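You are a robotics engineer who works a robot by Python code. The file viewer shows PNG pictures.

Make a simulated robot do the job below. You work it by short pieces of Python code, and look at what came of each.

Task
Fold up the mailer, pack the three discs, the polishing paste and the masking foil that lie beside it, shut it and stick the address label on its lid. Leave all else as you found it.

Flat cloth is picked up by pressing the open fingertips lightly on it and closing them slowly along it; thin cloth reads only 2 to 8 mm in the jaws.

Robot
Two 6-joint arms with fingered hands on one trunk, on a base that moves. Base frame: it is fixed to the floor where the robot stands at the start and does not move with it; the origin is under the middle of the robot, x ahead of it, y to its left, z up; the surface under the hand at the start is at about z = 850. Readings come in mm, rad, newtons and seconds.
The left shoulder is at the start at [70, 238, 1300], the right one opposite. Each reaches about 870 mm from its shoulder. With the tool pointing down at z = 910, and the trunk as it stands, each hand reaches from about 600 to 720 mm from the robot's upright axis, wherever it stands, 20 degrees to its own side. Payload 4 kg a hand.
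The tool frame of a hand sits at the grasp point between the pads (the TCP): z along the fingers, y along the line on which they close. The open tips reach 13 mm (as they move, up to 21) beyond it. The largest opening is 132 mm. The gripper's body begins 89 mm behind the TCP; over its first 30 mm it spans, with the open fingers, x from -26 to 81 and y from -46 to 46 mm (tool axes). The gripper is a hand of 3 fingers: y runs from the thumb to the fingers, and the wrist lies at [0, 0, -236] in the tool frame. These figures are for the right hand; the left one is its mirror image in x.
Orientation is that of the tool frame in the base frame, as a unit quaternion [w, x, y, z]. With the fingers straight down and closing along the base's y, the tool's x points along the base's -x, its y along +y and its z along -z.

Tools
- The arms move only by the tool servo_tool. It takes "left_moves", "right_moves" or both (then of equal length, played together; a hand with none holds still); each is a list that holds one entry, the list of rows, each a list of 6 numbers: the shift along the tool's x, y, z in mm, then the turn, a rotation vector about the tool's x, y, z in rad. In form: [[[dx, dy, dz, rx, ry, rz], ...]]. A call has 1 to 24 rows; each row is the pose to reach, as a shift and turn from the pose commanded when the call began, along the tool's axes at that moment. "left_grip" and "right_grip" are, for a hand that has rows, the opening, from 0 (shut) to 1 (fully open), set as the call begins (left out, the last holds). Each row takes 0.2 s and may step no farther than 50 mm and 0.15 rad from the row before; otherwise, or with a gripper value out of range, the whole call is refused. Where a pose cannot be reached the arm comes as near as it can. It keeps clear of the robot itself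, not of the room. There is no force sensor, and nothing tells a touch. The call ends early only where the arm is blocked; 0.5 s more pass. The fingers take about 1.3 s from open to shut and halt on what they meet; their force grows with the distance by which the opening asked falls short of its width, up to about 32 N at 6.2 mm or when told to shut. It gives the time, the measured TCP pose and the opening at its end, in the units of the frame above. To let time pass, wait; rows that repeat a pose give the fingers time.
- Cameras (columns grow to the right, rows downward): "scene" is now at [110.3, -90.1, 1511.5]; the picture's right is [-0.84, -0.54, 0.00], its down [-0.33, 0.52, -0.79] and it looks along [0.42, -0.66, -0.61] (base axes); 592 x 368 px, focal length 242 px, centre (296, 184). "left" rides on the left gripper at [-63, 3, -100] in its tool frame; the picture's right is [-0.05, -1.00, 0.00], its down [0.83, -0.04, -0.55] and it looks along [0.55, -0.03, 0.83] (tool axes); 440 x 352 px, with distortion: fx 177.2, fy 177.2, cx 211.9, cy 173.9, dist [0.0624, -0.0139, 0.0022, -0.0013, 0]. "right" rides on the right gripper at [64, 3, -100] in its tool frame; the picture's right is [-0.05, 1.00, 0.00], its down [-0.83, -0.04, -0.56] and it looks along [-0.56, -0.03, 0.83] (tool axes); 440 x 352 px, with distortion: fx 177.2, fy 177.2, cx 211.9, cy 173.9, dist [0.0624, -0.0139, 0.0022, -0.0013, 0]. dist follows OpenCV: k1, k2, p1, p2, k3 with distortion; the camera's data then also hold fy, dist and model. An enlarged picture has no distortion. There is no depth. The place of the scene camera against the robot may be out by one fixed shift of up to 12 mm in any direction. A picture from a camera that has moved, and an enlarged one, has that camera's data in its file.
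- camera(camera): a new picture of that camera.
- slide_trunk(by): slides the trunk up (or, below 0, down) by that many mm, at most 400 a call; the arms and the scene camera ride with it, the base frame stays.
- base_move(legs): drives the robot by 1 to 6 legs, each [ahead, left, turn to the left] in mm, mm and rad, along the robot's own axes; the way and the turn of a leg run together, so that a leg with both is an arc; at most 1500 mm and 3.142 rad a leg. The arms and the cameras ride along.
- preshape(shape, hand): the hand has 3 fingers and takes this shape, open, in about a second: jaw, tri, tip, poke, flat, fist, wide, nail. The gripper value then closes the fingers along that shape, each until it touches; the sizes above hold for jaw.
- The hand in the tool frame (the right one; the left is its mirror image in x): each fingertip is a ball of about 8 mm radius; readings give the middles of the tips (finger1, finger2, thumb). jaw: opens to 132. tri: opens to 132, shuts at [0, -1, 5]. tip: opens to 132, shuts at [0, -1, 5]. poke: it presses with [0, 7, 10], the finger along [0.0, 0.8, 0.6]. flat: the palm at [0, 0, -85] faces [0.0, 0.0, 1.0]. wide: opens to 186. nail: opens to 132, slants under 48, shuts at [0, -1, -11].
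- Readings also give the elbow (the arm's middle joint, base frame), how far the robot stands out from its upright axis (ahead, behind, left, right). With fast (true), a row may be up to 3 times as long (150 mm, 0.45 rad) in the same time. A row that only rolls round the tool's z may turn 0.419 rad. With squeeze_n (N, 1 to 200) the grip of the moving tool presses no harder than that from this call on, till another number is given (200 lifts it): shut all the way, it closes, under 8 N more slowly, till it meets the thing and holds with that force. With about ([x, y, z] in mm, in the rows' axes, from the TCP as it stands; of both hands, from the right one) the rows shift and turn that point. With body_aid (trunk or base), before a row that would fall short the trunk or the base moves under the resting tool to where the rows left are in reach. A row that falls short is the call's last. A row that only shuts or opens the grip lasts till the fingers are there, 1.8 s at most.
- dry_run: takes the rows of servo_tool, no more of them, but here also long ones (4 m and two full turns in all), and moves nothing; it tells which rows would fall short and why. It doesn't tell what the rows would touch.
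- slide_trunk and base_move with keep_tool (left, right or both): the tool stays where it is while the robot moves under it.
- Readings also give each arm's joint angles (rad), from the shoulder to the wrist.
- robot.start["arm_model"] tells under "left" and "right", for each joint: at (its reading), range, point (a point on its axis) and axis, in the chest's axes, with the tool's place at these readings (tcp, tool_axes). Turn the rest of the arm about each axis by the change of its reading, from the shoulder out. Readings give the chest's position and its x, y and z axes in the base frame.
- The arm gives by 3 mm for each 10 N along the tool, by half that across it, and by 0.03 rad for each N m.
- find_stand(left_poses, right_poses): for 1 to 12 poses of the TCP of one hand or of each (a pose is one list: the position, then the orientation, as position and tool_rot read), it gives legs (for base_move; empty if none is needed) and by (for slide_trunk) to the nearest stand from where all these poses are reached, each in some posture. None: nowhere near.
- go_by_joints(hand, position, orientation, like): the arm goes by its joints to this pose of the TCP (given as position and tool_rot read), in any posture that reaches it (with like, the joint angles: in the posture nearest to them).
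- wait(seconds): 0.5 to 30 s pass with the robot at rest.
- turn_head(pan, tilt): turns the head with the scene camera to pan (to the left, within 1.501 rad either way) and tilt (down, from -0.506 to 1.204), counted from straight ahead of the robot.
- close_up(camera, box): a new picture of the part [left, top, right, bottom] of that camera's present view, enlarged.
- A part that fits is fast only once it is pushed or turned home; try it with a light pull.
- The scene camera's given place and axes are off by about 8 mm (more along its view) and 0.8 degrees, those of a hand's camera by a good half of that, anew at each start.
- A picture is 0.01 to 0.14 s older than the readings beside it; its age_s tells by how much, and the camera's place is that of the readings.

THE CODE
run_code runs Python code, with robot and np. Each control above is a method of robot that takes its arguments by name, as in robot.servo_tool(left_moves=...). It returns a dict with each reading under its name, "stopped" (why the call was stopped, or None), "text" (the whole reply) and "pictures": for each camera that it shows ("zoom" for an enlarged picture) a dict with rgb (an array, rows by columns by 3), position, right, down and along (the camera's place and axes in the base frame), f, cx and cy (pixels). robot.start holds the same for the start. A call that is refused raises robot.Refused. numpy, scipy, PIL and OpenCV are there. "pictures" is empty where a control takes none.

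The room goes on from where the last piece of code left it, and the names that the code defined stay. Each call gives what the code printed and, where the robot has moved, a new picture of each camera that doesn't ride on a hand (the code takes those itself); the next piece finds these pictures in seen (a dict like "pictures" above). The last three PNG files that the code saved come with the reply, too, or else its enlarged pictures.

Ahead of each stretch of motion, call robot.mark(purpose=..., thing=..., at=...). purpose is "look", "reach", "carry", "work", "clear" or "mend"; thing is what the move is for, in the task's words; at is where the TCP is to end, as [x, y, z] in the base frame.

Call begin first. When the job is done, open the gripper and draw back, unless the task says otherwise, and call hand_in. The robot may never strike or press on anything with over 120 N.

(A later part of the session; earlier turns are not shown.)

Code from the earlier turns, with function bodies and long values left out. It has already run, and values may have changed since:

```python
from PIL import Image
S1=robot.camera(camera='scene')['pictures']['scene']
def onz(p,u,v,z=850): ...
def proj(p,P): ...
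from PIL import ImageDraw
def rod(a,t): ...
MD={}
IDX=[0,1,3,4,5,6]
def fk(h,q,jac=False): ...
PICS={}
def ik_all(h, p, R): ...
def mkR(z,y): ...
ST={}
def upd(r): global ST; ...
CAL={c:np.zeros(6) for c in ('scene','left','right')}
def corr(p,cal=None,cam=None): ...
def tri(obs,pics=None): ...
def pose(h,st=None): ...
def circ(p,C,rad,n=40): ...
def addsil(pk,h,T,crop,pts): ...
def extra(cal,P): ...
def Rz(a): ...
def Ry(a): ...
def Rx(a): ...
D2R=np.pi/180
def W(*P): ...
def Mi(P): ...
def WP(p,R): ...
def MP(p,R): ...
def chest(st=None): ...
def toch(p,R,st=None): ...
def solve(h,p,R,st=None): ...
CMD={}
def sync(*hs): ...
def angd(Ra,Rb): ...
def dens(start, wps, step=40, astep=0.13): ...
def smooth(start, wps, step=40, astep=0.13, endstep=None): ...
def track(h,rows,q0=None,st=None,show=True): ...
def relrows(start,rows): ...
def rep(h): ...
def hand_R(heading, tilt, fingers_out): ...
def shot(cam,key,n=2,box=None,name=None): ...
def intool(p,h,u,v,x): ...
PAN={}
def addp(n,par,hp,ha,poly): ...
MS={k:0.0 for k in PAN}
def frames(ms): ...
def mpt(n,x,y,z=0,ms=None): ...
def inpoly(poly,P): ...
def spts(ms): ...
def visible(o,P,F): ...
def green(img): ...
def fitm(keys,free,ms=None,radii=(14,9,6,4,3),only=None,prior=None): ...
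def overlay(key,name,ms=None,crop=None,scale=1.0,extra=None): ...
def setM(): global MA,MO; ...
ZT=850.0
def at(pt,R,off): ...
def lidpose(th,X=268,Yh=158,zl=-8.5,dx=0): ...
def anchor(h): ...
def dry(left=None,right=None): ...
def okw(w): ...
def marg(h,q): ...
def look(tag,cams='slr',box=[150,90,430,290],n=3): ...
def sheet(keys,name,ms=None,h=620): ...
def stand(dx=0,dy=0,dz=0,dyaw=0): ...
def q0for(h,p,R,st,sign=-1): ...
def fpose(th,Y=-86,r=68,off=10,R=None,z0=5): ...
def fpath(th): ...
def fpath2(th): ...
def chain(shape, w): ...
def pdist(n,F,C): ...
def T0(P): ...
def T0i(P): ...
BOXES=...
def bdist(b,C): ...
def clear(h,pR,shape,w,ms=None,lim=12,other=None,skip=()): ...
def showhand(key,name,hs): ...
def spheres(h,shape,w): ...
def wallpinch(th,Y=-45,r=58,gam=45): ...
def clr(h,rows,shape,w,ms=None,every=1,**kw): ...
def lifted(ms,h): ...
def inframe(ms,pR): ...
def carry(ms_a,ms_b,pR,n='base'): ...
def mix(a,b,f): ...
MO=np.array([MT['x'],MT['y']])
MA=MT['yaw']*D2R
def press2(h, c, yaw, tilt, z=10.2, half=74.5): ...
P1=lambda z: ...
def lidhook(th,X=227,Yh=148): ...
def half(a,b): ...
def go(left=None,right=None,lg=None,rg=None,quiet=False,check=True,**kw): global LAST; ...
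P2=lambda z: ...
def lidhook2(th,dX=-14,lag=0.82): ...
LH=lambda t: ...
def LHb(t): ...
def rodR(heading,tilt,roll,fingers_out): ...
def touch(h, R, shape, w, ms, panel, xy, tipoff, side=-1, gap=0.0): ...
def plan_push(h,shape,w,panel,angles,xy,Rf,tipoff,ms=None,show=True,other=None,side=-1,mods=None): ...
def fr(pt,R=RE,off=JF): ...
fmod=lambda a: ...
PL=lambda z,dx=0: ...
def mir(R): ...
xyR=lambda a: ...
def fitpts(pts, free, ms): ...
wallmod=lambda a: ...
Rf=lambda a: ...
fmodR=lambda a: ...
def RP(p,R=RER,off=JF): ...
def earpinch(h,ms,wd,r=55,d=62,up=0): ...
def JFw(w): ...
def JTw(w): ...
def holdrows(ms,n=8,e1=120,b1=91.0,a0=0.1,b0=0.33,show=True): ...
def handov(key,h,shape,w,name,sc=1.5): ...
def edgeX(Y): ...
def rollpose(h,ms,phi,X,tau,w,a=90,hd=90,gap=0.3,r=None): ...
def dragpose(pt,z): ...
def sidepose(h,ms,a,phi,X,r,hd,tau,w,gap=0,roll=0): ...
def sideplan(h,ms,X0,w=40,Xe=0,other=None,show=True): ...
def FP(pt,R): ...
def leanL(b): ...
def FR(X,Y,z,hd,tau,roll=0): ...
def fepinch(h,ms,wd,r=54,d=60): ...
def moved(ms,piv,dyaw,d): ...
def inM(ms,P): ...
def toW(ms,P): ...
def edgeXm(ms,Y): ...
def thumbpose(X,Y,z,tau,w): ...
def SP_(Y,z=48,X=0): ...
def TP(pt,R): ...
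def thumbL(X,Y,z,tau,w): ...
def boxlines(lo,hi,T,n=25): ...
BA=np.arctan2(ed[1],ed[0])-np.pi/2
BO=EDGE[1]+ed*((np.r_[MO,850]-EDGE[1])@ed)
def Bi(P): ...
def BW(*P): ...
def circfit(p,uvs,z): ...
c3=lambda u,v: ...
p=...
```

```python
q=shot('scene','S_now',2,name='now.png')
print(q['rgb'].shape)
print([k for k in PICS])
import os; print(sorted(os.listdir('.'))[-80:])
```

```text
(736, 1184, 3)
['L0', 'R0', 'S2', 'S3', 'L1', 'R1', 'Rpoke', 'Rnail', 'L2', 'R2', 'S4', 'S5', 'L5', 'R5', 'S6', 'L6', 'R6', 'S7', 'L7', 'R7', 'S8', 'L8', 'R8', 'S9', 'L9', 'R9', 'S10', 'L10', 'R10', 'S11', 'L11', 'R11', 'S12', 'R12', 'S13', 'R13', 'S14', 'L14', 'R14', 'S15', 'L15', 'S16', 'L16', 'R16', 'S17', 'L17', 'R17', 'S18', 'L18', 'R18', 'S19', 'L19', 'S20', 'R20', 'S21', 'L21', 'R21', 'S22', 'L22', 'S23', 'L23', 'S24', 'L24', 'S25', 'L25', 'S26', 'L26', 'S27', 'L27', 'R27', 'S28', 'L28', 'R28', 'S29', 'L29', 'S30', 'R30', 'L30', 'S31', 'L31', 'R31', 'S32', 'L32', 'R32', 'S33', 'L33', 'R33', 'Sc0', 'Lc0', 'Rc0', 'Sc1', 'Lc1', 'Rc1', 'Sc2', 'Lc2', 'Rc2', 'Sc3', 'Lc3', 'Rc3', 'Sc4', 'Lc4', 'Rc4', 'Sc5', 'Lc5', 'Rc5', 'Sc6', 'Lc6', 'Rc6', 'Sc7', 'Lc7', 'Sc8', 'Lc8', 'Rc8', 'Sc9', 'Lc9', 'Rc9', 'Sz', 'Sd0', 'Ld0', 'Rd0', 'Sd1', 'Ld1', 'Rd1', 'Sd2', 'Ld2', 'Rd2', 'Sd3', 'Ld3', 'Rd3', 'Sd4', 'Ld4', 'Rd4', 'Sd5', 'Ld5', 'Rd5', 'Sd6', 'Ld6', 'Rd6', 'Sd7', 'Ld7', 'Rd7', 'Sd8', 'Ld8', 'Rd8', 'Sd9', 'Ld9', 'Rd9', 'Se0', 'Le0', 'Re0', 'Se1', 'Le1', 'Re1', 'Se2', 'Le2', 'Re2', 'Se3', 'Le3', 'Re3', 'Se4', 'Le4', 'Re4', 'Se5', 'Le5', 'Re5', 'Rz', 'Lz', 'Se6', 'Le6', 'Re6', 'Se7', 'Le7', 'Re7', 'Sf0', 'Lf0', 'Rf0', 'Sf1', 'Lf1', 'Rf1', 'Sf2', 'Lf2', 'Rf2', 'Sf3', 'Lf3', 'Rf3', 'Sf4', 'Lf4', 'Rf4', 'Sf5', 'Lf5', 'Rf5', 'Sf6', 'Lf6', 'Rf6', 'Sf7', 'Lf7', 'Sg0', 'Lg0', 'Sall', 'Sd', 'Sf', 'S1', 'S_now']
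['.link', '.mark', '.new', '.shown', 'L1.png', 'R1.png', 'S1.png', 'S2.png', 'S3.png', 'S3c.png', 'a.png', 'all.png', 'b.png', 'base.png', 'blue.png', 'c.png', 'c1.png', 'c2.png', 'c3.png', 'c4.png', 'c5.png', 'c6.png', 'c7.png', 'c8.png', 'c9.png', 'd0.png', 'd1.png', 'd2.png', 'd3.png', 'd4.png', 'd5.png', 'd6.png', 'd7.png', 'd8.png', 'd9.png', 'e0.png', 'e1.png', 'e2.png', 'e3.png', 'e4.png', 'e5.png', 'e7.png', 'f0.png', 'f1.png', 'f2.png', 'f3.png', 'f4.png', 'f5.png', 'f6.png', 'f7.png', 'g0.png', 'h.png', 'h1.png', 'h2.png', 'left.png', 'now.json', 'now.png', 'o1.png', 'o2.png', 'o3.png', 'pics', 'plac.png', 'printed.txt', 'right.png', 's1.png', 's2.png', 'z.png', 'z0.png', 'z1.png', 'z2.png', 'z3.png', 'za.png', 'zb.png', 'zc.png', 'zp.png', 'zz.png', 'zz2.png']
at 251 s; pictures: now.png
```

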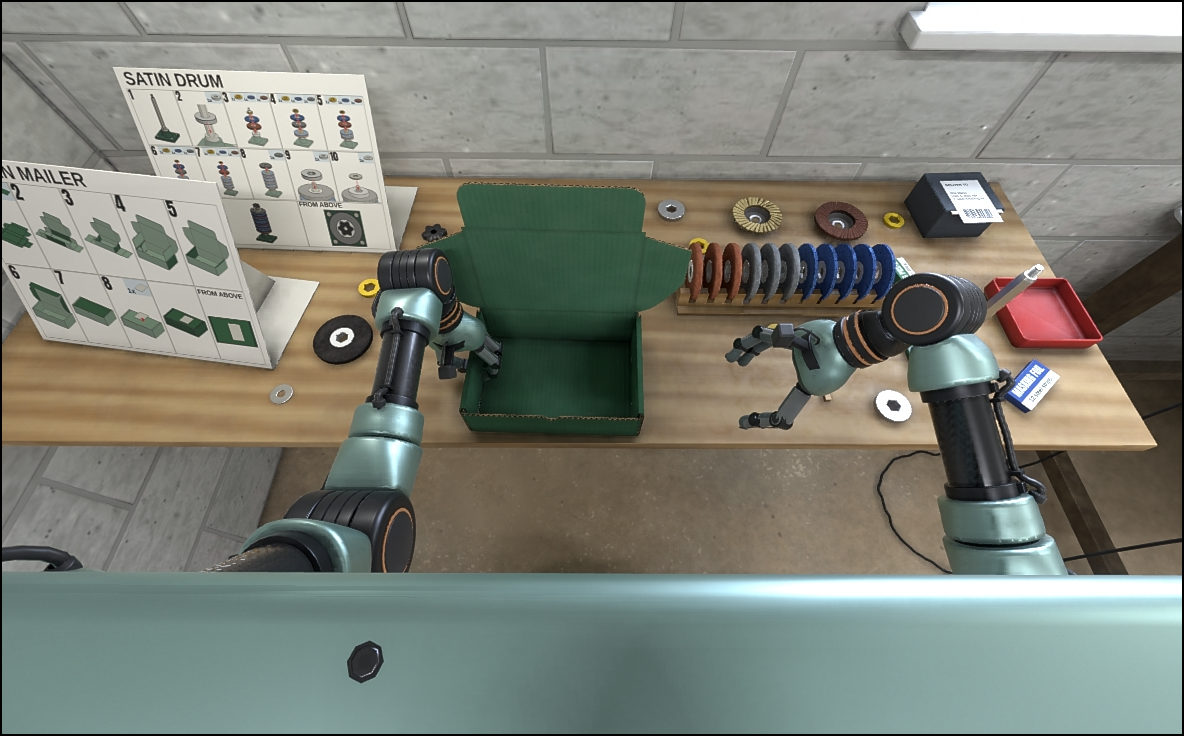

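View /workdir/runs/start0/blue.png

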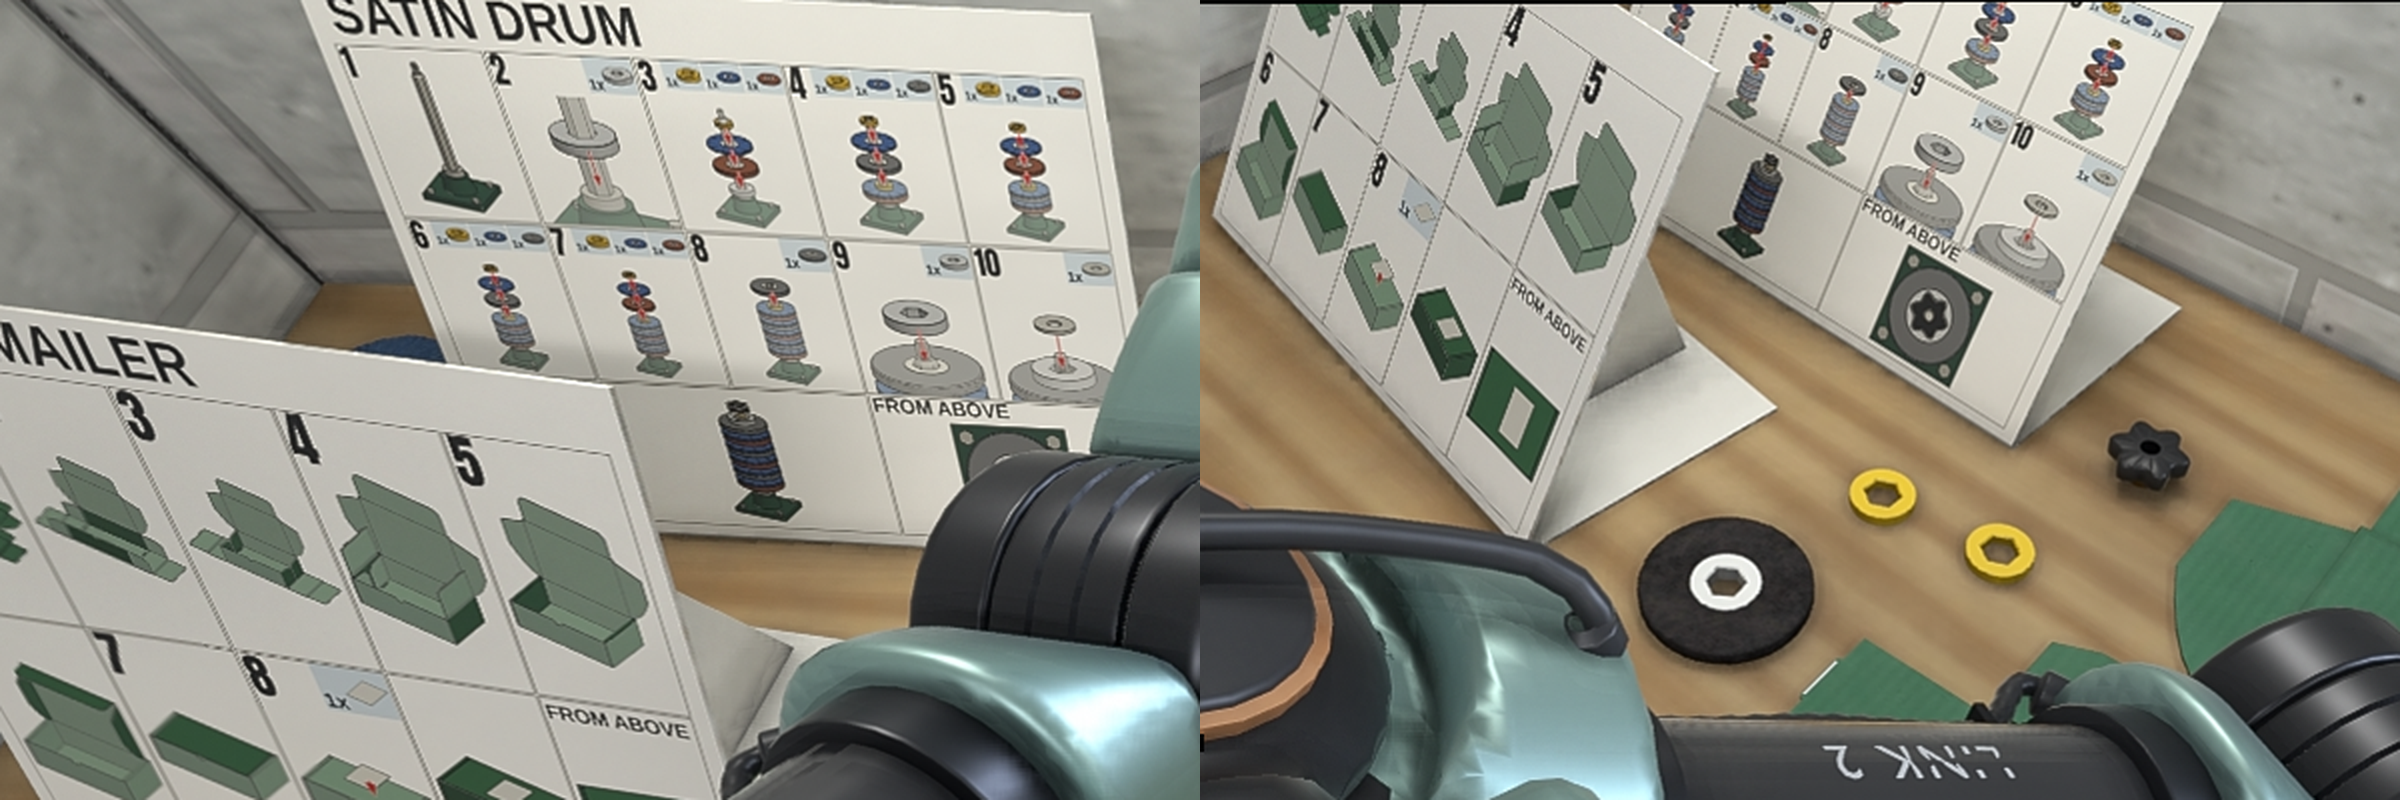

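View /workdir/runs/start0/all.png

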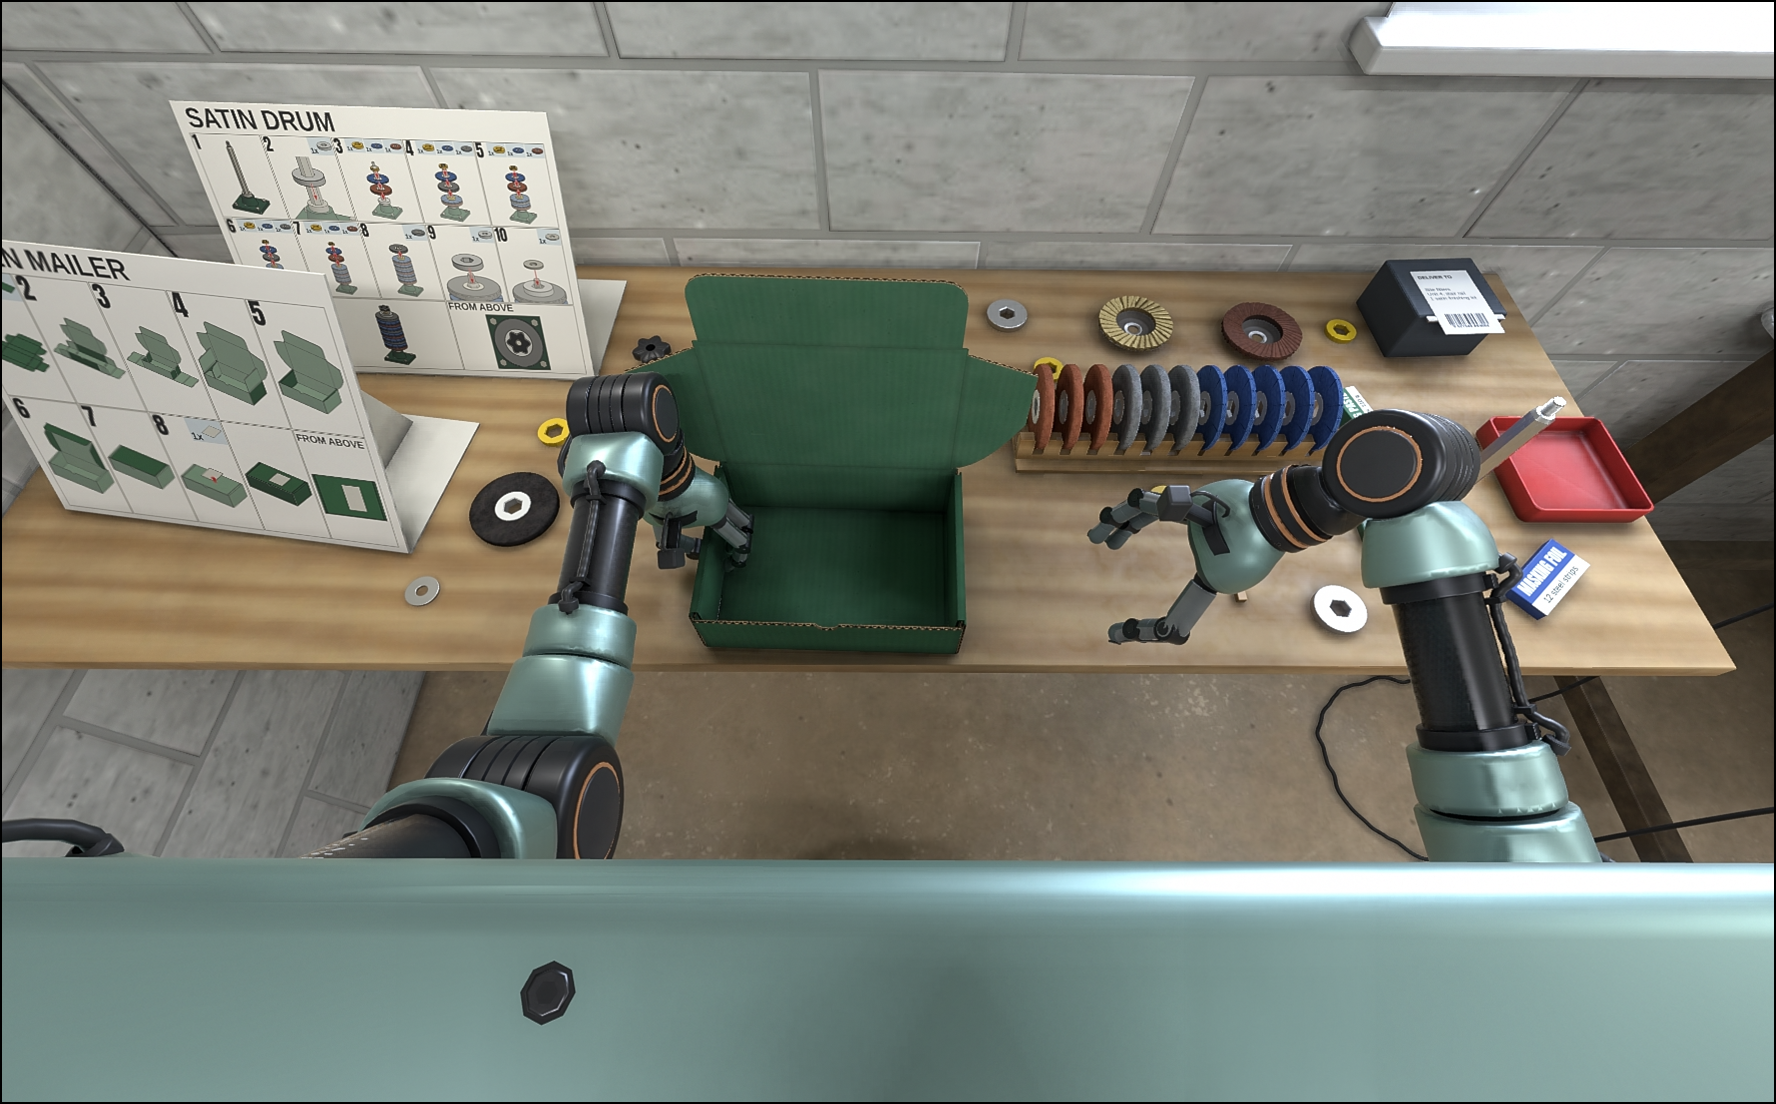

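View /workdir/runs/start0/plac.png

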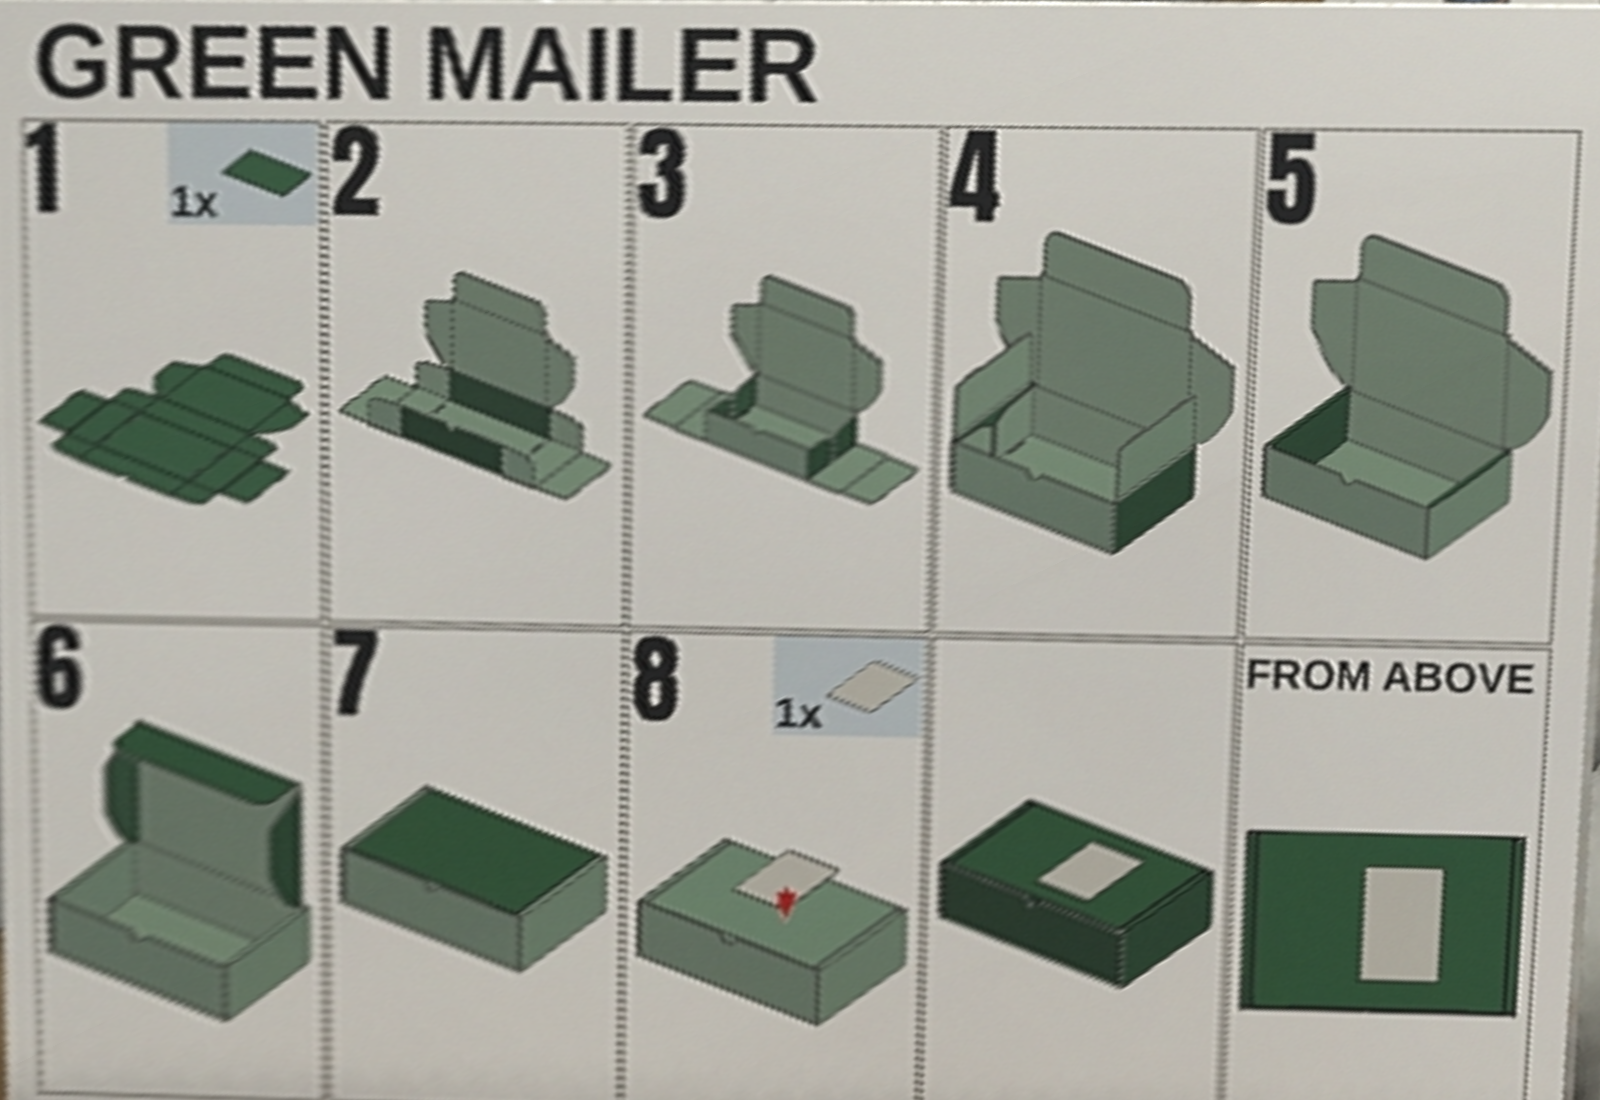

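```python
print(IDX)
for h in ['left','right']:
    q=np.array(ST[h+'_joint angles']); p,R,J,pts=fk(h,q,True)
    print(h,q.tolist()); print(pts.round(0)); print(p.round(0))
    print(np.array(MD[h]['range']).round(2).tolist() if 'range' in MD[h] else MD[h].keys())
```

```text
[0, 1, 3, 4, 5, 6]
left [0.311, -0.04, 0.0, 1.354, 0.099, -1.665, -1.552]
[[  66.  170.    0.]
 [  67.  240.    0.]
 [ 194.  226. -295.]
 [ 297.  224. -315.]
 [ 511.  222. -294.]
 [ 511.  215. -349.]]
[ 511.  190. -528.]
dict_keys(['at', 'rng', 'pt', 'ax', 'tcp', 'R'])
right [-0.007, 0.429, 0.0, 1.991, 1.0, -1.724, 0.328]
[[  66. -166.    1.]
 [  66. -236.    1.]
 [  95. -370. -290.]
 [ 200. -364. -278.]
 [ 396. -327. -200.]
 [ 400. -298. -246.]]
[ 414. -203. -400.]
dict_keys(['at', 'rng', 'pt', 'ax', 'tcp', 'R'])
at 251 s; pictures: none, as the robot has not moved
```

```python
for w in (0,42,60,76,104,116,132): print(w,np.round(chain('jaw',w),0).tolist())
print(MD['left']['rng'].round(2).tolist(), MD['right']['rng'].round(2).tolist())
def armsph(h,q,st=None):
    p,R,J,pts=fk(h,q,True); c,A=chest(st); ax=J[3:].T/200
    sh,el,wr=pts[1],pts[2],pts[4]; fa=ax[3]*np.sign(ax[3]@(wr-el))
    out=[]
    for t in np.linspace(0,1,9): out.append(('upper',sh+(el-sh)*t,58))
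    out.append(('elbow',el,68))
    for s,r_ in ((270,54),(240,54),(210,52),(185,48),(160,40),(135,34),(110,34),(85,44),(60,47),(35,47)): out.append(('fore%d'%s,wr-fa*s,r_))
    for s in (-18,0,18): out.append(('whouse',wr+ax[4]*s,46))
    C=np.array([o[1] for o in out])@A.T+c
    return [o[0] for o in out],C,np.array([o[2] for o in out],float)
p=corr(PICS['S_now']); im=Image.fromarray(p['rgb']); d=ImageDraw.Draw(im)
for h in ('left','right'):
    nm,C,r_=armsph(h,ST[h+'_joint angles'])
    for c,r in zip(C,r_):
        v=c-p['position']; v/=np.linalg.norm(v); a=np.cross(v,[0,0,1]); a/=np.linalg.norm(a); b=np.cross(v,a)
        th=np.linspace(0,2*np.pi,30); uv=proj(p,c+r*(np.outer(np.cos(th),a)+np.outer(np.sin(th),b)))
        if uv[:,0].min()>-1000: d.line([tuple(x) for x in uv],fill=(255,255,0))
im.save('a.png')
```

```text
0 [[33.0, -98.0], [42.0, -47.0], [20.0, -17.0], [0.0, 4.0]]
42 [[33.0, -98.0], [46.0, -47.0], [35.0, -17.0], [30.0, 4.0]]
60 [[33.0, -98.0], [48.0, -47.0], [42.0, -17.0], [38.0, 4.0]]
76 [[33.0, -98.0], [49.0, -47.0], [48.0, -17.0], [46.0, 4.0]]
104 [[33.0, -98.0], [52.0, -47.0], [58.0, -17.0], [60.0, 4.0]]
116 [[33.0, -98.0], [53.0, -47.0], [62.0, -17.0], [66.0, 4.0]]
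132 [[33.0, -98.0], [55.0, -47.0], [68.0, -17.0], [74.0, 4.0]]
[[-1.15, 2.97], [-0.4, 2.57], [0.0, 0.0], [0.03, 2.51], [-2.86, 2.86], [-2.01, 2.01], [-3.0, 3.0]] [[-1.15, 2.97], [-0.4, 2.57], [0.0, 0.0], [0.03, 2.51], [-2.86, 2.86], [-2.01, 2.01], [-3.0, 3.0]]
at 251 s; pictures: a.png
```

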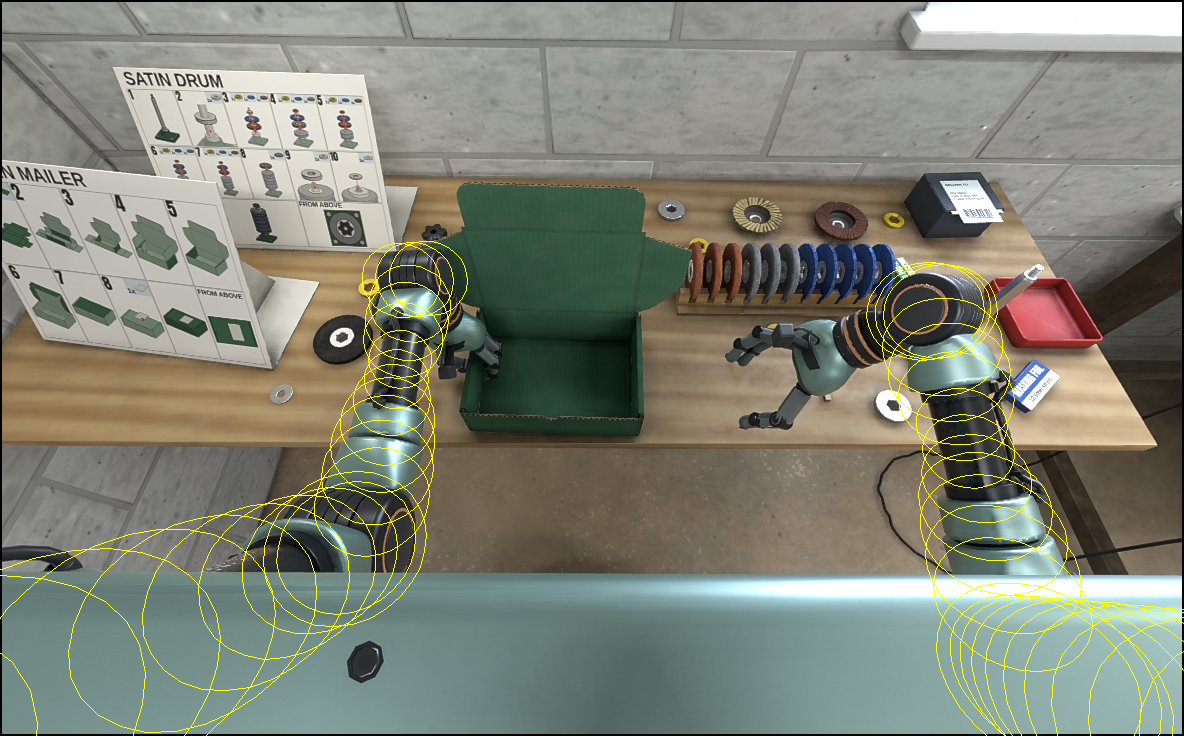

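```python
def quadd(Q,L):
    Q=np.array(Q,float); o=Q[0]; a=Q[1]-o; a/=np.linalg.norm(a); n=np.cross(a,Q[3]-o); n/=np.linalg.norm(n); b=np.cross(n,a); Rm=np.array([a,b,n]).T
    poly=((Q-o)@Rm)[:,:2]; X=(L-o)@Rm; d2=np.full(len(L),1e12)
    for u,v in zip(poly,np.roll(poly,-1,0)):
        ab=v-u; s=np.clip(((X[:,:2]-u)@ab)/(ab@ab),0,1); d2=np.minimum(d2,((X[:,:2]-u-s[:,None]*ab)**2).sum(1))
    d2[inpoly(poly,X)]=0
    return np.sqrt(d2+X[:,2]**2)-2
def boxd(b,L):
    lo,hi=np.array(b[0],float),np.array(b[1],float); d=np.maximum(lo-L,L-hi); return np.linalg.norm(np.maximum(d,0),axis=1)+np.minimum(d.max(1),0)
OQ={'plac1':[(134,495,0),(188,923,0),(337,905,260),(283,476,260)],'plac2':[(401,334,0),(418,751,0),(546,735,277),(530,318,275)],
    'foot1':[(134,495,1),(188,923,1),(380,899,1),(325,471,1)]}
OB={'table':([0,-957,-30],[615,992,0]),'wall':([615,-3000,-850],[800,3000,1500]),'side':([-3000,992,-850],[800,1200,1500]),'rack':([252,-597,0],[365,-211,118]),
    'spindle':([156,-675,0],[180,-651,228]),'spl':([119,-722,0],[224,-609,25]),'tray':([185,-953,0],[340,-809,35]),'sill':([550,-2000,295],[615,-495,385]),'disp':([440,-880,0],[560,-760,90])}
def standB(X,Y,z=None,yaw=0):
    # a made-up state with the robot's axis at (X,Y) of the table frame
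    st=dict(ST); c,A=chest(); st['chest position']=np.r_[BW(X,Y,0)[:2],c[2] if z is None else z]; st['chest axes']=Rz(BA+yaw*D2R).T; return st
def RB(R): return Rz(BA)@R
def PB(P,R): return BW(*P),RB(R)
def clearB(h,pR,q,st=None,shape='jaw',w=132,held=None,ms=None,lim=25,skip=()):
    n1,C1,r1=spheres(h,shape,w); C1=pR[0]+C1@pR[1].T; n2,C2,r2=armsph(h,q,st)
    nm=list(n1[:-1])+n2; C=np.vstack([C1[:-1],C2]); r_=np.r_[r1[:-1],r2]
    if held is not None: nm+=['held']*len(held[0]); C=np.vstack([C,pR[0]+held[0]@pR[1].T]); r_=np.r_[r_,np.full(len(held[0]),held[1])]
    L=Bi(C); out=[]; F=frames(ms or MS)
    for n,Q in OQ.items(): d=quadd(Q,L)-r_; i=d.argmin(); out.append((round(float(d[i]),1),nm[i],n))
    for n,b in OB.items(): d=boxd(b,L)-r_; i=d.argmin(); out.append((round(float(d[i]),1),nm[i],n))
    for n in PAN: d=pdist(n,F,C)-r_; i=d.argmin(); out.append((round(float(d[i]),1),nm[i],n))
    return sorted(o for o in out if o[0]<lim and o[2] not in skip)
def bestq(h,pR,st=None,near=None):
    s=[(m,q) for m,q in solve(h,*pR,st=st) if q[5]<0]
    if not s: return None,None
    if near is not None: s.sort(key=lambda t:np.abs(t[1]-near).max())
    return s[0]
def chk(h,rows,st=None,q0=None,verbose=True,**kw):
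    Q,e=track(h,rows,q0=q0,st=st,show=verbose); worst={}
    for i,(pR,q) in enumerate(zip(rows,Q)):
        for d,a,b in clearB(h,pR,q,st,**kw):
            if b not in worst or d<worst[b][0]: worst[b]=(d,a,i)
    if verbose: print('   ',sorted((v[0],v[1],k,v[2]) for k,v in worst.items()))
    return Q
DISC=(np.array([[45*np.cos(a),45*np.sin(a),3] for a in np.arange(12)*np.pi/6]),10)
def VR(ang,lean=0,side=0):
    # hand pointing down, closing axis (thumb->fingers) at angle ang from +X of the table; lean: fingers swung towards the wall; side: towards the left
    return Rx(side*D2R)@Ry(-lean*D2R)@mkR([0,0,-1],[np.cos(ang*D2R),np.sin(ang*D2R),0])
for X,Y in ((-50,642),(-60,642),(-40,642),(-50,660),(-50,620)):
  for ang in (0,45,90):
    st=standB(X,Y,1494); pR=PB((505,882,16),VR(ang)); m,q=bestq('left',pR,st)
    print(X,Y,ang,m,None if q is None else (q.round(2).tolist(),clearB('left',pR,q,st,lim=50,skip=('table',))))
```

```text
-50 642 0 0.16 ([0.6, 0.0, 0.0, 0.58, -0.0, -1.19, 0.0], [(11.4, 'fore185', 'plac1'), (27.3, 'f1tip', 'wall'), (42.5, 'elbow', 'side'), (43.1, 'thtip', 'foot1')])
-50 642 45 0.16 ([0.6, 0.0, 0.0, 0.58, -0.0, -1.19, 0.79], [(11.4, 'fore185', 'plac1'), (40.6, 'f1tip', 'wall'), (40.6, 'f2tip', 'side')])
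-50 642 90 0.16 ([0.6, 0.0, 0.0, 0.58, -0.0, -1.19, 1.57], [(11.4, 'fore185', 'plac1'), (24.0, 'cam', 'wall'), (27.3, 'f1tip', 'side')])
-60 642 0 0.19 ([0.69, 0.0, 0.0, 0.43, -0.0, -1.12, 0.0], [(23.1, 'fore185', 'plac1'), (27.3, 'f1tip', 'wall'), (42.5, 'elbow', 'side'), (43.1, 'thtip', 'foot1')])
-60 642 45 0.19 ([0.69, 0.0, 0.0, 0.43, -0.0, -1.12, 0.79], [(23.1, 'fore185', 'plac1'), (40.6, 'f1tip', 'wall'), (40.6, 'f2tip', 'side')])
-60 642 90 0.19 ([0.69, 0.0, 0.0, 0.43, -0.0, -1.12, 1.57], [(23.1, 'fore185', 'plac1'), (24.0, 'cam', 'wall'), (27.3, 'f1tip', 'side')])
-40 642 0 0.14 ([0.54, 0.0, 0.0, 0.69, -0.0, -1.23, 0.0], [(3.8, 'fore185', 'plac1'), (27.3, 'f1tip', 'wall'), (42.5, 'elbow', 'side'), (43.1, 'thtip', 'foot1')])
-40 642 45 0.14 ([0.54, 0.0, 0.0, 0.69, -0.0, -1.23, 0.79], [(3.8, 'fore185', 'plac1'), (40.6, 'f1tip', 'wall'), (40.6, 'f2tip', 'side')])
-40 642 90 0.14 ([0.54, 0.0, 0.0, 0.69, -0.0, -1.23, 1.57], [(3.8, 'fore185', 'plac1'), (24.0, 'cam', 'wall'), (27.3, 'f1tip', 'side')])
-50 660 0 0.13 ([0.6, -0.03, 0.0, 0.58, -0.03, -1.19, 0.03], [(11.8, 'fore185', 'plac1'), (27.3, 'f1tip', 'wall'), (34.1, 'elbow', 'side'), (43.1, 'thtip', 'foot1')])
-50 660 45 0.13 ([0.6, -0.03, 0.0, 0.58, -0.03, -1.19, 0.81], [(11.8, 'fore185', 'plac1'), (34.1, 'elbow', 'side'), (40.6, 'f1tip', 'wall')])
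-50 660 90 0.13 ([0.6, -0.03, 0.0, 0.58, -0.03, -1.19, 1.6], [(11.8, 'fore185', 'plac1'), (24.0, 'cam', 'wall'), (27.3, 'f1tip', 'side')])
-50 620 0 0.2 ([0.61, 0.04, 0.0, 0.58, 0.03, -1.19, -0.03], [(11.9, 'fore185', 'plac1'), (27.3, 'f1tip', 'wall'), (43.1, 'thtip', 'foot1'), (46.7, 'whouse', 'side')])
-50 620 45 0.2 ([0.61, 0.04, 0.0, 0.58, 0.03, -1.19, 0.75], [(11.9, 'fore185', 'plac1'), (40.6, 'f1tip', 'wall'), (40.6, 'f2tip', 'side')])
-50 620 90 0.2 ([0.61, 0.04, 0.0, 0.58, 0.03, -1.19, 1.54], [(11.9, 'fore185', 'plac1'), (24.0, 'cam', 'wall'), (27.3, 'f1tip', 'side')])
at 251 s; pictures: none, as the robot has not moved
```

```python
res=[]
for yaw in (0,-10,-20,-30):
  best=[]
  for X in range(-200,1,10):
    for Y in range(380,660,20):
        st=standB(X,Y,1494,yaw); pR=PB((505,882,16),VR(45)); m,q=bestq('left',pR,st)
        if q is None or q[3]<0.55 or q[3]>0.75: continue
        c=clearB('left',pR,q,st,lim=200,skip=('table','foot1','wall'))
        d={n:v for v,_,n in c}
        sh=Bi(chest(st)[0]+chest(st)[1]@np.array([66,-238,0]))
        best.append((d['plac1'],X,Y,d['plac2'],d['side'],q.round(2).tolist(),sh.round(0).tolist()))
  best.sort(reverse=True)
  seen_=set()
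  for b in best:
      if b[2] in seen_ or b[2]%40: continue
      seen_.add(b[2]); print(yaw,b)
```

```text
0 (13.2, -50, 600, 73.5, 40.6, [0.61, 0.07, 0.0, 0.56, 0.06, -1.18, 0.72], [16.0, 362.0, 644.0])
0 (12.0, -20, 480, 73.5, 40.6, [0.55, 0.28, 0.0, 0.61, 0.25, -1.19, 0.54], [46.0, 242.0, 644.0])
0 (11.4, 0, 440, 73.5, 40.6, [0.5, 0.35, 0.0, 0.65, 0.33, -1.19, 0.49], [66.0, 202.0, 644.0])
0 (11.4, -50, 640, 73.5, 40.6, [0.6, 0.0, 0.0, 0.58, 0.0, -1.19, 0.78], [16.0, 402.0, 644.0])
0 (9.3, -40, 560, 73.5, 40.6, [0.57, 0.14, 0.0, 0.62, 0.12, -1.2, 0.66], [26.0, 322.0, 644.0])
0 (9.0, -30, 520, 73.5, 40.6, [0.55, 0.21, 0.0, 0.63, 0.19, -1.2, 0.61], [36.0, 282.0, 644.0])
-10 (25.2, -20, 400, 73.5, 40.6, [0.43, 0.57, 0.0, 0.55, 0.57, -1.12, 0.43], [4.0, 154.0, 644.0])
-10 (19.9, -40, 440, 73.5, 40.6, [0.46, 0.5, 0.0, 0.58, 0.49, -1.14, 0.5], [-16.0, 194.0, 644.0])
-10 (14.2, -70, 520, 73.5, 40.6, [0.52, 0.37, 0.0, 0.59, 0.35, -1.17, 0.63], [-46.0, 274.0, 644.0])
-10 (12.9, -80, 560, 73.5, 40.6, [0.55, 0.3, 0.0, 0.59, 0.28, -1.18, 0.69], [-56.0, 314.0, 644.0])
-10 (12.2, -50, 480, 73.5, 40.6, [0.45, 0.44, 0.0, 0.66, 0.43, -1.18, 0.58], [-26.0, 234.0, 644.0])
-10 (11.7, -90, 640, 73.5, 40.6, [0.59, 0.17, 0.0, 0.59, 0.15, -1.19, 0.81], [-66.0, 394.0, 644.0])
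-10 (7.1, -80, 600, 73.5, 40.6, [0.52, 0.24, 0.0, 0.66, 0.22, -1.21, 0.76], [-56.0, 354.0, 644.0])
-20 (32.5, -40, 400, 73.5, 40.6, [0.24, 0.73, 0.0, 0.58, 0.82, -1.08, 0.45], [-59.0, 154.0, 644.0])
-20 (25.0, -60, 440, 73.5, 40.6, [0.28, 0.67, 0.0, 0.64, 0.73, -1.11, 0.54], [-79.0, 194.0, 644.0])
-20 (20.2, -80, 480, 73.5, 40.6, [0.34, 0.61, 0.0, 0.64, 0.63, -1.14, 0.6], [-99.0, 234.0, 644.0])
-20 (18.9, -100, 520, 73.5, 40.6, [0.42, 0.54, 0.0, 0.6, 0.54, -1.14, 0.65], [-119.0, 274.0, 644.0])
-20 (15.2, -110, 560, 73.5, 40.6, [0.45, 0.48, 0.0, 0.62, 0.47, -1.16, 0.72], [-129.0, 314.0, 644.0])
-20 (14.4, -120, 600, 73.5, 40.6, [0.5, 0.41, 0.0, 0.6, 0.39, -1.17, 0.77], [-139.0, 354.0, 644.0])
-20 (9.6, -120, 640, 73.5, 36.8, [0.49, 0.35, 0.0, 0.66, 0.33, -1.2, 0.84], [-139.0, 394.0, 644.0])
-30 (49.6, -40, 400, 73.5, 40.6, [-0.11, 0.88, 0.0, 0.68, 1.18, -0.98, 0.5], [-102.0, 161.0, 644.0])
-30 (39.7, -80, 440, 73.5, 40.6, [0.09, 0.82, 0.0, 0.59, 1.01, -1.03, 0.53], [-142.0, 201.0, 644.0])
-30 (32.4, -100, 480, 73.5, 40.6, [0.15, 0.77, 0.0, 0.63, 0.9, -1.07, 0.62], [-162.0, 241.0, 644.0])
-30 (27.1, -120, 520, 73.5, 40.6, [0.24, 0.71, 0.0, 0.62, 0.79, -1.09, 0.67], [-182.0, 281.0, 644.0])
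-30 (25.2, -140, 560, 73.5, 40.6, [0.36, 0.64, 0.0, 0.56, 0.68, -1.11, 0.71], [-202.0, 321.0, 644.0])
-30 (21.8, -150, 600, 73.5, 40.6, [0.4, 0.58, 0.0, 0.57, 0.59, -1.12, 0.77], [-212.0, 361.0, 644.0])
-30 (15.2, -150, 640, 73.5, 37.1, [0.4, 0.53, 0.0, 0.65, 0.53, -1.16, 0.86], [-212.0, 401.0, 644.0])
at 251 s; pictures: none, as the robot has not moved
```

```python
def fromch(p,R,st=None):
    c,A=chest(st); return c+A@np.array(p,float),A@R
def robB(st=None):
    c,A=chest(st); return np.r_[Bi(c)[:2],(np.arctan2(A[1,0],A[0,0])-BA)/D2R]
def arc(a,b,n=12):
    # constant-twist way from stand a to stand b (X,Y,yaw); gives the leg and samples
    th=(b[2]-a[2])*D2R; d=Rz(-a[2]*D2R)[:2,:2]@(np.array(b[:2])-a[:2])
    def V(t): return np.eye(2) if abs(t)<1e-6 else np.array([[np.sin(t),np.cos(t)-1],[1-np.cos(t),np.sin(t)]])/t
    v=np.linalg.solve(V(th),d)
    S=[np.r_[np.array(a[:2])+Rz(a[2]*D2R)[:2,:2]@(V(th*s)@v*s),a[2]+th*s/D2R] for s in np.linspace(0,1,n)]
    S+=[np.array(a,float)+(np.array(b,float)-a)*s for s in np.linspace(0,1,n)]
    return [v[0],v[1],th],[d[0],d[1],th],S
def chkdrive(S,z,arms,lim=90):
    for h,(pc,Rc,q,kw) in arms.items():
        worst={}
        for i,s in enumerate(S):
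            st=standB(s[0],s[1],z,s[2])
            for d,a,b in clearB(h,fromch(pc,Rc,st),q,st,lim=lim,**kw):
                if b not in worst or d<worst[b][0]: worst[b]=(d,a,i)
        print(h,sorted((v[0],v[1],k,v[2]) for k,v in worst.items())[:6])
print(robB())
SB=(-70,425,-30); stb=standB(SB[0],SB[1],1494,SB[2])
leg,leg2,S=arc(robB(),SB); print(np.round(leg,2),np.round(leg2,2))
Lt=((330,450,-294),VR(-15,10,0)); Rt=((240,-280,-470),VR(90,5))
ql=bestq('left',fromch(*Lt,stb),stb); qr=bestq('right',fromch(*Rt,stb),stb); np.set_printoptions(precision=2); print(ql,qr)
chkdrive(S,1494,{'left':(*Lt,ql[1],{}),'right':(*Rt,qr[1],dict(w=76))})
st0=fromch(*Lt,stb); print(Bi(st0[0]))
rows=smooth(st0,[PB((490,850,320),VR(-45)),PB((505,882,220),VR(-45))])+dens(PB((505,882,220),VR(-45)),[PB((505,882,16),VR(-45))],20)
Q=chk('left',rows,stb,ql[1],lim=70)
for h in ('left','right'): print(h,toch(*pose(h)))
```

```text
[-390.2  -58.     0.1]
[186.7 555.6  -0.5] [320.7 482.7  -0.5]
(None, None) (np.float64(0.11), array([-0.65,  0.43,  0.  ,  2.41,  0.32, -1.63, -1.25]))
Traceback (most recent call last):
  File "code187", line 18, in chkdrive
    for d,a,b in clearB(h,fromch(pc,Rc,st),q,st,lim=lim,**kw):
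                 ~~~~~~^^^^^^^^^^^^^^^^^^^^^^^^^^^^^^^^^^^^^^
  File "code185", line 20, in clearB
    n1,C1,r1=spheres(h,shape,w); C1=pR[0]+C1@pR[1].T; n2,C2,r2=armsph(h,q,st)
                                                               ~~~~~~^^^^^^^^
  File "code184", line 5, in armsph
    p,R,J,pts=fk(h,q,True); c,A=chest(st); ax=J[3:].T/200
              ~~^^^^^^^^^^
  File "code7", line 21, in fk
    Ri=rod(m['ax'][i],q[i]-m['at'][i]); ti=m['pt'][i]-Ri@m['pt'][i]
                      ~^^^
TypeError: 'NoneType' object is not subscriptable
at 251 s; pictures: none, as the robot has not moved
```

```python
for P in ((330,450,-294),(380,450,-294),(300,540,-294),(350,520,-294),(400,500,-294),(250,600,-294)):
    for lean,side in ((0,0),(15,10),(20,20),(0,25)):
        R=VR(-15,lean,side); s=ik_all('left',np.array(P,float),R); s=[q for q in s if q[5]<0 and abs(q[1])<1.57]
        print(P,lean,side,Bi(fromch(P,R,stb)[0]).round(0),[(round(marg('left',q),2),q.round(2).tolist()) for q in s])
for P in ((240,-280,-470),(270,-290,-490),(260,-320,-490),(230,-300,-520)):
    R=VR(90,5); s=[q for q in ik_all('right',np.array(P,float),R) if q[5]<0 and abs(q[1])<1.57]
    print(P,Bi(fromch(P,R,stb)[0]).round(0),[(round(marg('right',q),2),q.round(2).tolist()) for q in s])
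```

```text
(330, 450, -294) 0 0 [441. 650. 350.] []
(330, 450, -294) 15 10 [441. 650. 350.] []
(330, 450, -294) 20 20 [441. 650. 350.] []
(330, 450, -294) 0 25 [441. 650. 350.] [(np.float64(0.04), [-0.16, 1.25, 0.0, 2.36, 0.89, -1.96, 0.4])]
(380, 450, -294) 0 0 [484. 625. 350.] []
(380, 450, -294) 15 10 [484. 625. 350.] []
(380, 450, -294) 20 20 [484. 625. 350.] []
(380, 450, -294) 0 25 [484. 625. 350.] [(np.float64(-0.25), [0.11, 0.77, 0.0, 2.2, 0.43, -2.26, -0.06])]
(300, 540, -294) 0 0 [460. 743. 350.] []
(300, 540, -294) 15 10 [460. 743. 350.] []
(300, 540, -294) 20 20 [460. 743. 350.] []
(300, 540, -294) 0 25 [460. 743. 350.] []
(350, 520, -294) 0 0 [493. 700. 350.] []
(350, 520, -294) 15 10 [493. 700. 350.] []
(350, 520, -294) 20 20 [493. 700. 350.] []
(350, 520, -294) 0 25 [493. 700. 350.] []
(400, 500, -294) 0 0 [526. 658. 350.] []
(400, 500, -294) 15 10 [526. 658. 350.] []
(400, 500, -294) 20 20 [526. 658. 350.] []
(400, 500, -294) 0 25 [526. 658. 350.] [(np.float64(-0.08), [0.11, 0.95, 0.0, 2.06, 0.59, -2.09, -0.04])]
(250, 600, -294) 0 0 [447. 820. 350.] []
(250, 600, -294) 15 10 [447. 820. 350.] []
(250, 600, -294) 20 20 [447. 820. 350.] []
(250, 600, -294) 0 25 [447. 820. 350.] []
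(240, -280, -470) [ -2.  63. 174.] [(np.float64(0.11), [-0.65, 0.43, 0.0, 2.41, 0.32, -1.63, -1.25])]
(270, -290, -490) [ 19.  39. 154.] [(np.float64(0.23), [-0.54, 0.41, 0.0, 2.28, 0.33, -1.61, -1.31])]
(260, -320, -490) [ -5.  18. 154.] [(np.float64(0.23), [-0.62, 0.66, 0.0, 2.28, 0.49, -1.47, -1.16])]
(230, -300, -520) [-21.  50. 124.] [(np.float64(0.25), [-0.7, 0.47, 0.0, 2.26, 0.33, -1.43, -1.28])]
at 251 s; pictures: none, as the robot has not moved
```

```python
def LR(ang,lean,head):
    # hand down with closing axis at ang, fingers swung by lean towards the heading head (table frame)
    a=np.array([np.sin(head*D2R),-np.cos(head*D2R),0]); return rod(a,lean*D2R)@VR(ang)
def qof(h,pR,st):
    s=[q for q in ik_all(h,*toch(*pR,st)) if q[5]<0 and abs(q[1])<1.57]
    return (marg(h,s[0]),s[0]) if s else (-9,None)
print(LR(0,30,0)[:,2])
out=[]
for yaw in (0,-10,-20,-30):
  for Y in range(380,660,40):
    for q4t in (0.48,):
        Xs=np.arange(-220,10,2.); got=None
        for X in Xs:
            st=standB(X,Y,1494,yaw); pR=PB((505,882,16),VR(-45)); m,q=qof('left',pR,st)
            if q is not None and q[3]>=q4t: got=X; break
        if got is None: continue
        S_=Bi(fromch((66,238,0),np.eye(3),st)[0]); head=np.arctan2(882-S_[1],505-S_[0])/D2R
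        c=clearB('left',pR,q,st,lim=200,skip=('table','foot1','wall')); d={n:v for v,_,n in c}
        ms_=[]
        for z,lean in ((100,0),(160,0),(220,0),(280,0),(280,20),(330,20),(330,35)):
            m2,q2=qof('left',PB((505,882,z),LR(-45,lean,head)),st); ms_.append(round(float(m2),2))
        m3=[round(float(qof('left',PB((430,790,340),LR(-45,l,head)),st)[0]),2) for l in (10,20,35)]
        print(yaw,got,Y,'head %.0f'%head,'clr',d['plac1'],ms_,m3)
```

```text
[ 0.5   0.   -0.87]
0 -4.0 420 head 27 clr 24.0 [0.52, 0.35, 0.2, 0.06, 0.38, 0.28, 0.46] [-0.06, 0.09, 0.09]
0 -22.0 460 head 22 clr 21.8 [0.51, 0.33, 0.17, 0.02, 0.31, 0.19, 0.46] [-0.19, -0.05, 0.11]
0 -36.0 500 head 17 clr 20.4 [0.42, 0.31, 0.14, -0.01, 0.26, 0.13, 0.41] [-0.24, -0.1, 0.13]
0 -46.0 540 head 12 clr 19.2 [0.34, 0.29, 0.12, -0.03, 0.23, 0.09, 0.37] [-0.25, -0.09, -0.01]
0 -52.0 580 head 7 clr 17.8 [0.26, 0.28, 0.11, -0.05, 0.21, 0.07, 0.34] [-0.22, -0.11, -0.25]
0 -56.0 620 head 3 clr 18.2 [0.18, 0.19, 0.11, -0.05, 0.2, 0.06, 0.22] [-0.2, -0.3, -0.48]
-10 -12.0 380 head 34 clr 31.1 [0.63, 0.52, 0.44, 0.38, -9.0, -9.0, -9.0] [-9.0, -9.0, -9.0]
-10 -36.0 420 head 29 clr 26.6 [0.59, 0.45, 0.34, 0.24, 0.69, -9.0, -9.0] [-9.0, -9.0, -9.0]
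-10 -56.0 460 head 24 clr 24.0 [0.56, 0.4, 0.27, 0.15, 0.54, 0.49, 0.45] [0.14, 0.25, 0.1]
-10 -72.0 500 head 19 clr 22.6 [0.53, 0.36, 0.22, 0.08, 0.42, 0.32, 0.46] [-0.08, 0.06, 0.12]
-10 -82.0 540 head 14 clr 19.4 [0.51, 0.33, 0.18, 0.03, 0.34, 0.23, 0.45] [-0.18, -0.05, 0.14]
-10 -90.0 580 head 9 clr 18.3 [0.46, 0.31, 0.15, -0.0, 0.28, 0.16, 0.44] [-0.23, -0.09, 0.17]
-10 -96.0 620 head 5 clr 19.2 [0.38, 0.3, 0.13, -0.02, 0.25, 0.11, 0.39] [-0.23, -0.08, 0.02]
-20 -34.0 380 head 37 clr 39.4 [0.79, 0.79, -9.0, -9.0, -9.0, -9.0, -9.0] [-9.0, -9.0, -9.0]
-20 -60.0 420 head 32 clr 32.8 [0.71, 0.65, 0.67, -9.0, -9.0, -9.0, -9.0] [-9.0, -9.0, -9.0]
-20 -82.0 460 head 26 clr 28.3 [0.66, 0.56, 0.5, 0.48, -9.0, -9.0, -9.0] [-9.0, -9.0, -9.0]
-20 -100.0 500 head 21 clr 25.4 [0.61, 0.48, 0.38, 0.3, -9.0, -9.0, -9.0] [-9.0, -9.0, -9.0]
-20 -114.0 540 head 17 clr 23.3 [0.57, 0.43, 0.31, 0.19, 0.63, 0.64, -9.0] [0.16, 0.28, 0.13]
-20 -124.0 580 head 12 clr 21.6 [0.55, 0.39, 0.25, 0.12, 0.49, 0.41, 0.45] [-0.05, 0.08, 0.16]
-20 -130.0 620 head 7 clr 19.8 [0.52, 0.35, 0.2, 0.06, 0.39, 0.29, 0.45] [-0.15, -0.03, 0.18]
-30 -44.0 380 head 41 clr 53.3 [0.65, -9.0, -9.0, -9.0, -9.0, -9.0, -9.0] [-9.0, -9.0, -9.0]
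-30 -76.0 420 head 36 clr 45.1 [0.86, 0.43, -9.0, -9.0, -9.0, -9.0, -9.0] [-9.0, -9.0, -9.0]
-30 -100.0 460 head 30 clr 38.1 [0.84, 0.78, -9.0, -9.0, -9.0, -9.0, -9.0] [-9.0, -9.0, -9.0]
-30 -122.0 500 head 25 clr 33.7 [0.75, 0.72, 0.78, -9.0, -9.0, -9.0, -9.0] [-9.0, -9.0, -9.0]
-30 -138.0 540 head 20 clr 29.7 [0.69, 0.62, 0.6, 0.72, -9.0, -9.0, -9.0] [-9.0, -9.0, -9.0]
-30 -150.0 580 head 15 clr 26.4 [0.64, 0.53, 0.46, 0.42, -9.0, -9.0, -9.0] [-9.0, -9.0, -9.0]
-30 -160.0 620 head 10 clr 25.1 [0.6, 0.47, 0.36, 0.27, 0.7, -9.0, -9.0] [0.23, 0.32, 0.17]
at 251 s; pictures: none, as the robot has not moved
```

```python
p,R=CMD['left']
robot.mark(purpose='clear',thing='mailer',at=(p+[0,0,94]).tolist())
go(left=[(p,R)],lg=0.45,check=False)
r=upd(robot.slide_trunk(by=93)); print(r['text'][:300])
r=upd(robot.wait(seconds=0.5))
for h in ('left','right'): anchor(h); rep(h)
ks=look('h0','sl',box=[170,70,400,240])
m=fitm(ks,['x','y','yaw','front','back','lid','tuck','duL','duR'])
sheet(ks,'a.png',m,h=800)
```

```text
left t 252.9 M pos [ 15.1 130.8  19.5] err [0.5 1.1 0.4] rot err [0.001, 0.002, -0.006] w 58.6 tips [[4.1, 93.2, 19.2], [28.0, 93.6, 19.4], [14.5, 167.5, 9.7]]
t: 254.6
left_position: [369.2, 254.9, 962.3]
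left_tool_rot: [0.069, 0.992, 0.103, 0.006]
left_width: 59.0
left_shape: jaw
left_fingertips: [[-11.9, 36.9, 5.5], [12.0, 37.1, 5.3], [0.8, -39.3, 3.3]]
left_joint angles: [0.311, -0.04, 0.0, 1.354, 0.101, -1.663, -1.552]
left_elbow: [48.4, 227.0, 1197.9
left t 255.1 M pos [ 13.2 129.6 112.6] err [0. 0. 0.] rot err [0.0, 0.0, 0.0] w 59.0 tips [[2.2, 92.0, 112.3], [26.1, 92.4, 112.5], [13.1, 168.1, 103.9]]
right t 255.1 M pos [ -71.9 -264.   240.8] err [0. 0. 0.] rot err [0.0, 0.0, 0.0] w 76.3 tips [[-27.4, -251.3, 245.7], [-26.0, -271.3, 232.9], [-118.9, -261.6, 234.4]]
fit {'x': 377.7, 'y': 124.9, 'yaw': 10.6, 'front': 88.7, 'back': 84.3, 'lid': 3.8, 'tuck': 3.8, 'duL': 3.7, 'duR': 1.8} med 0.51
at 255 s; pictures: scene
```

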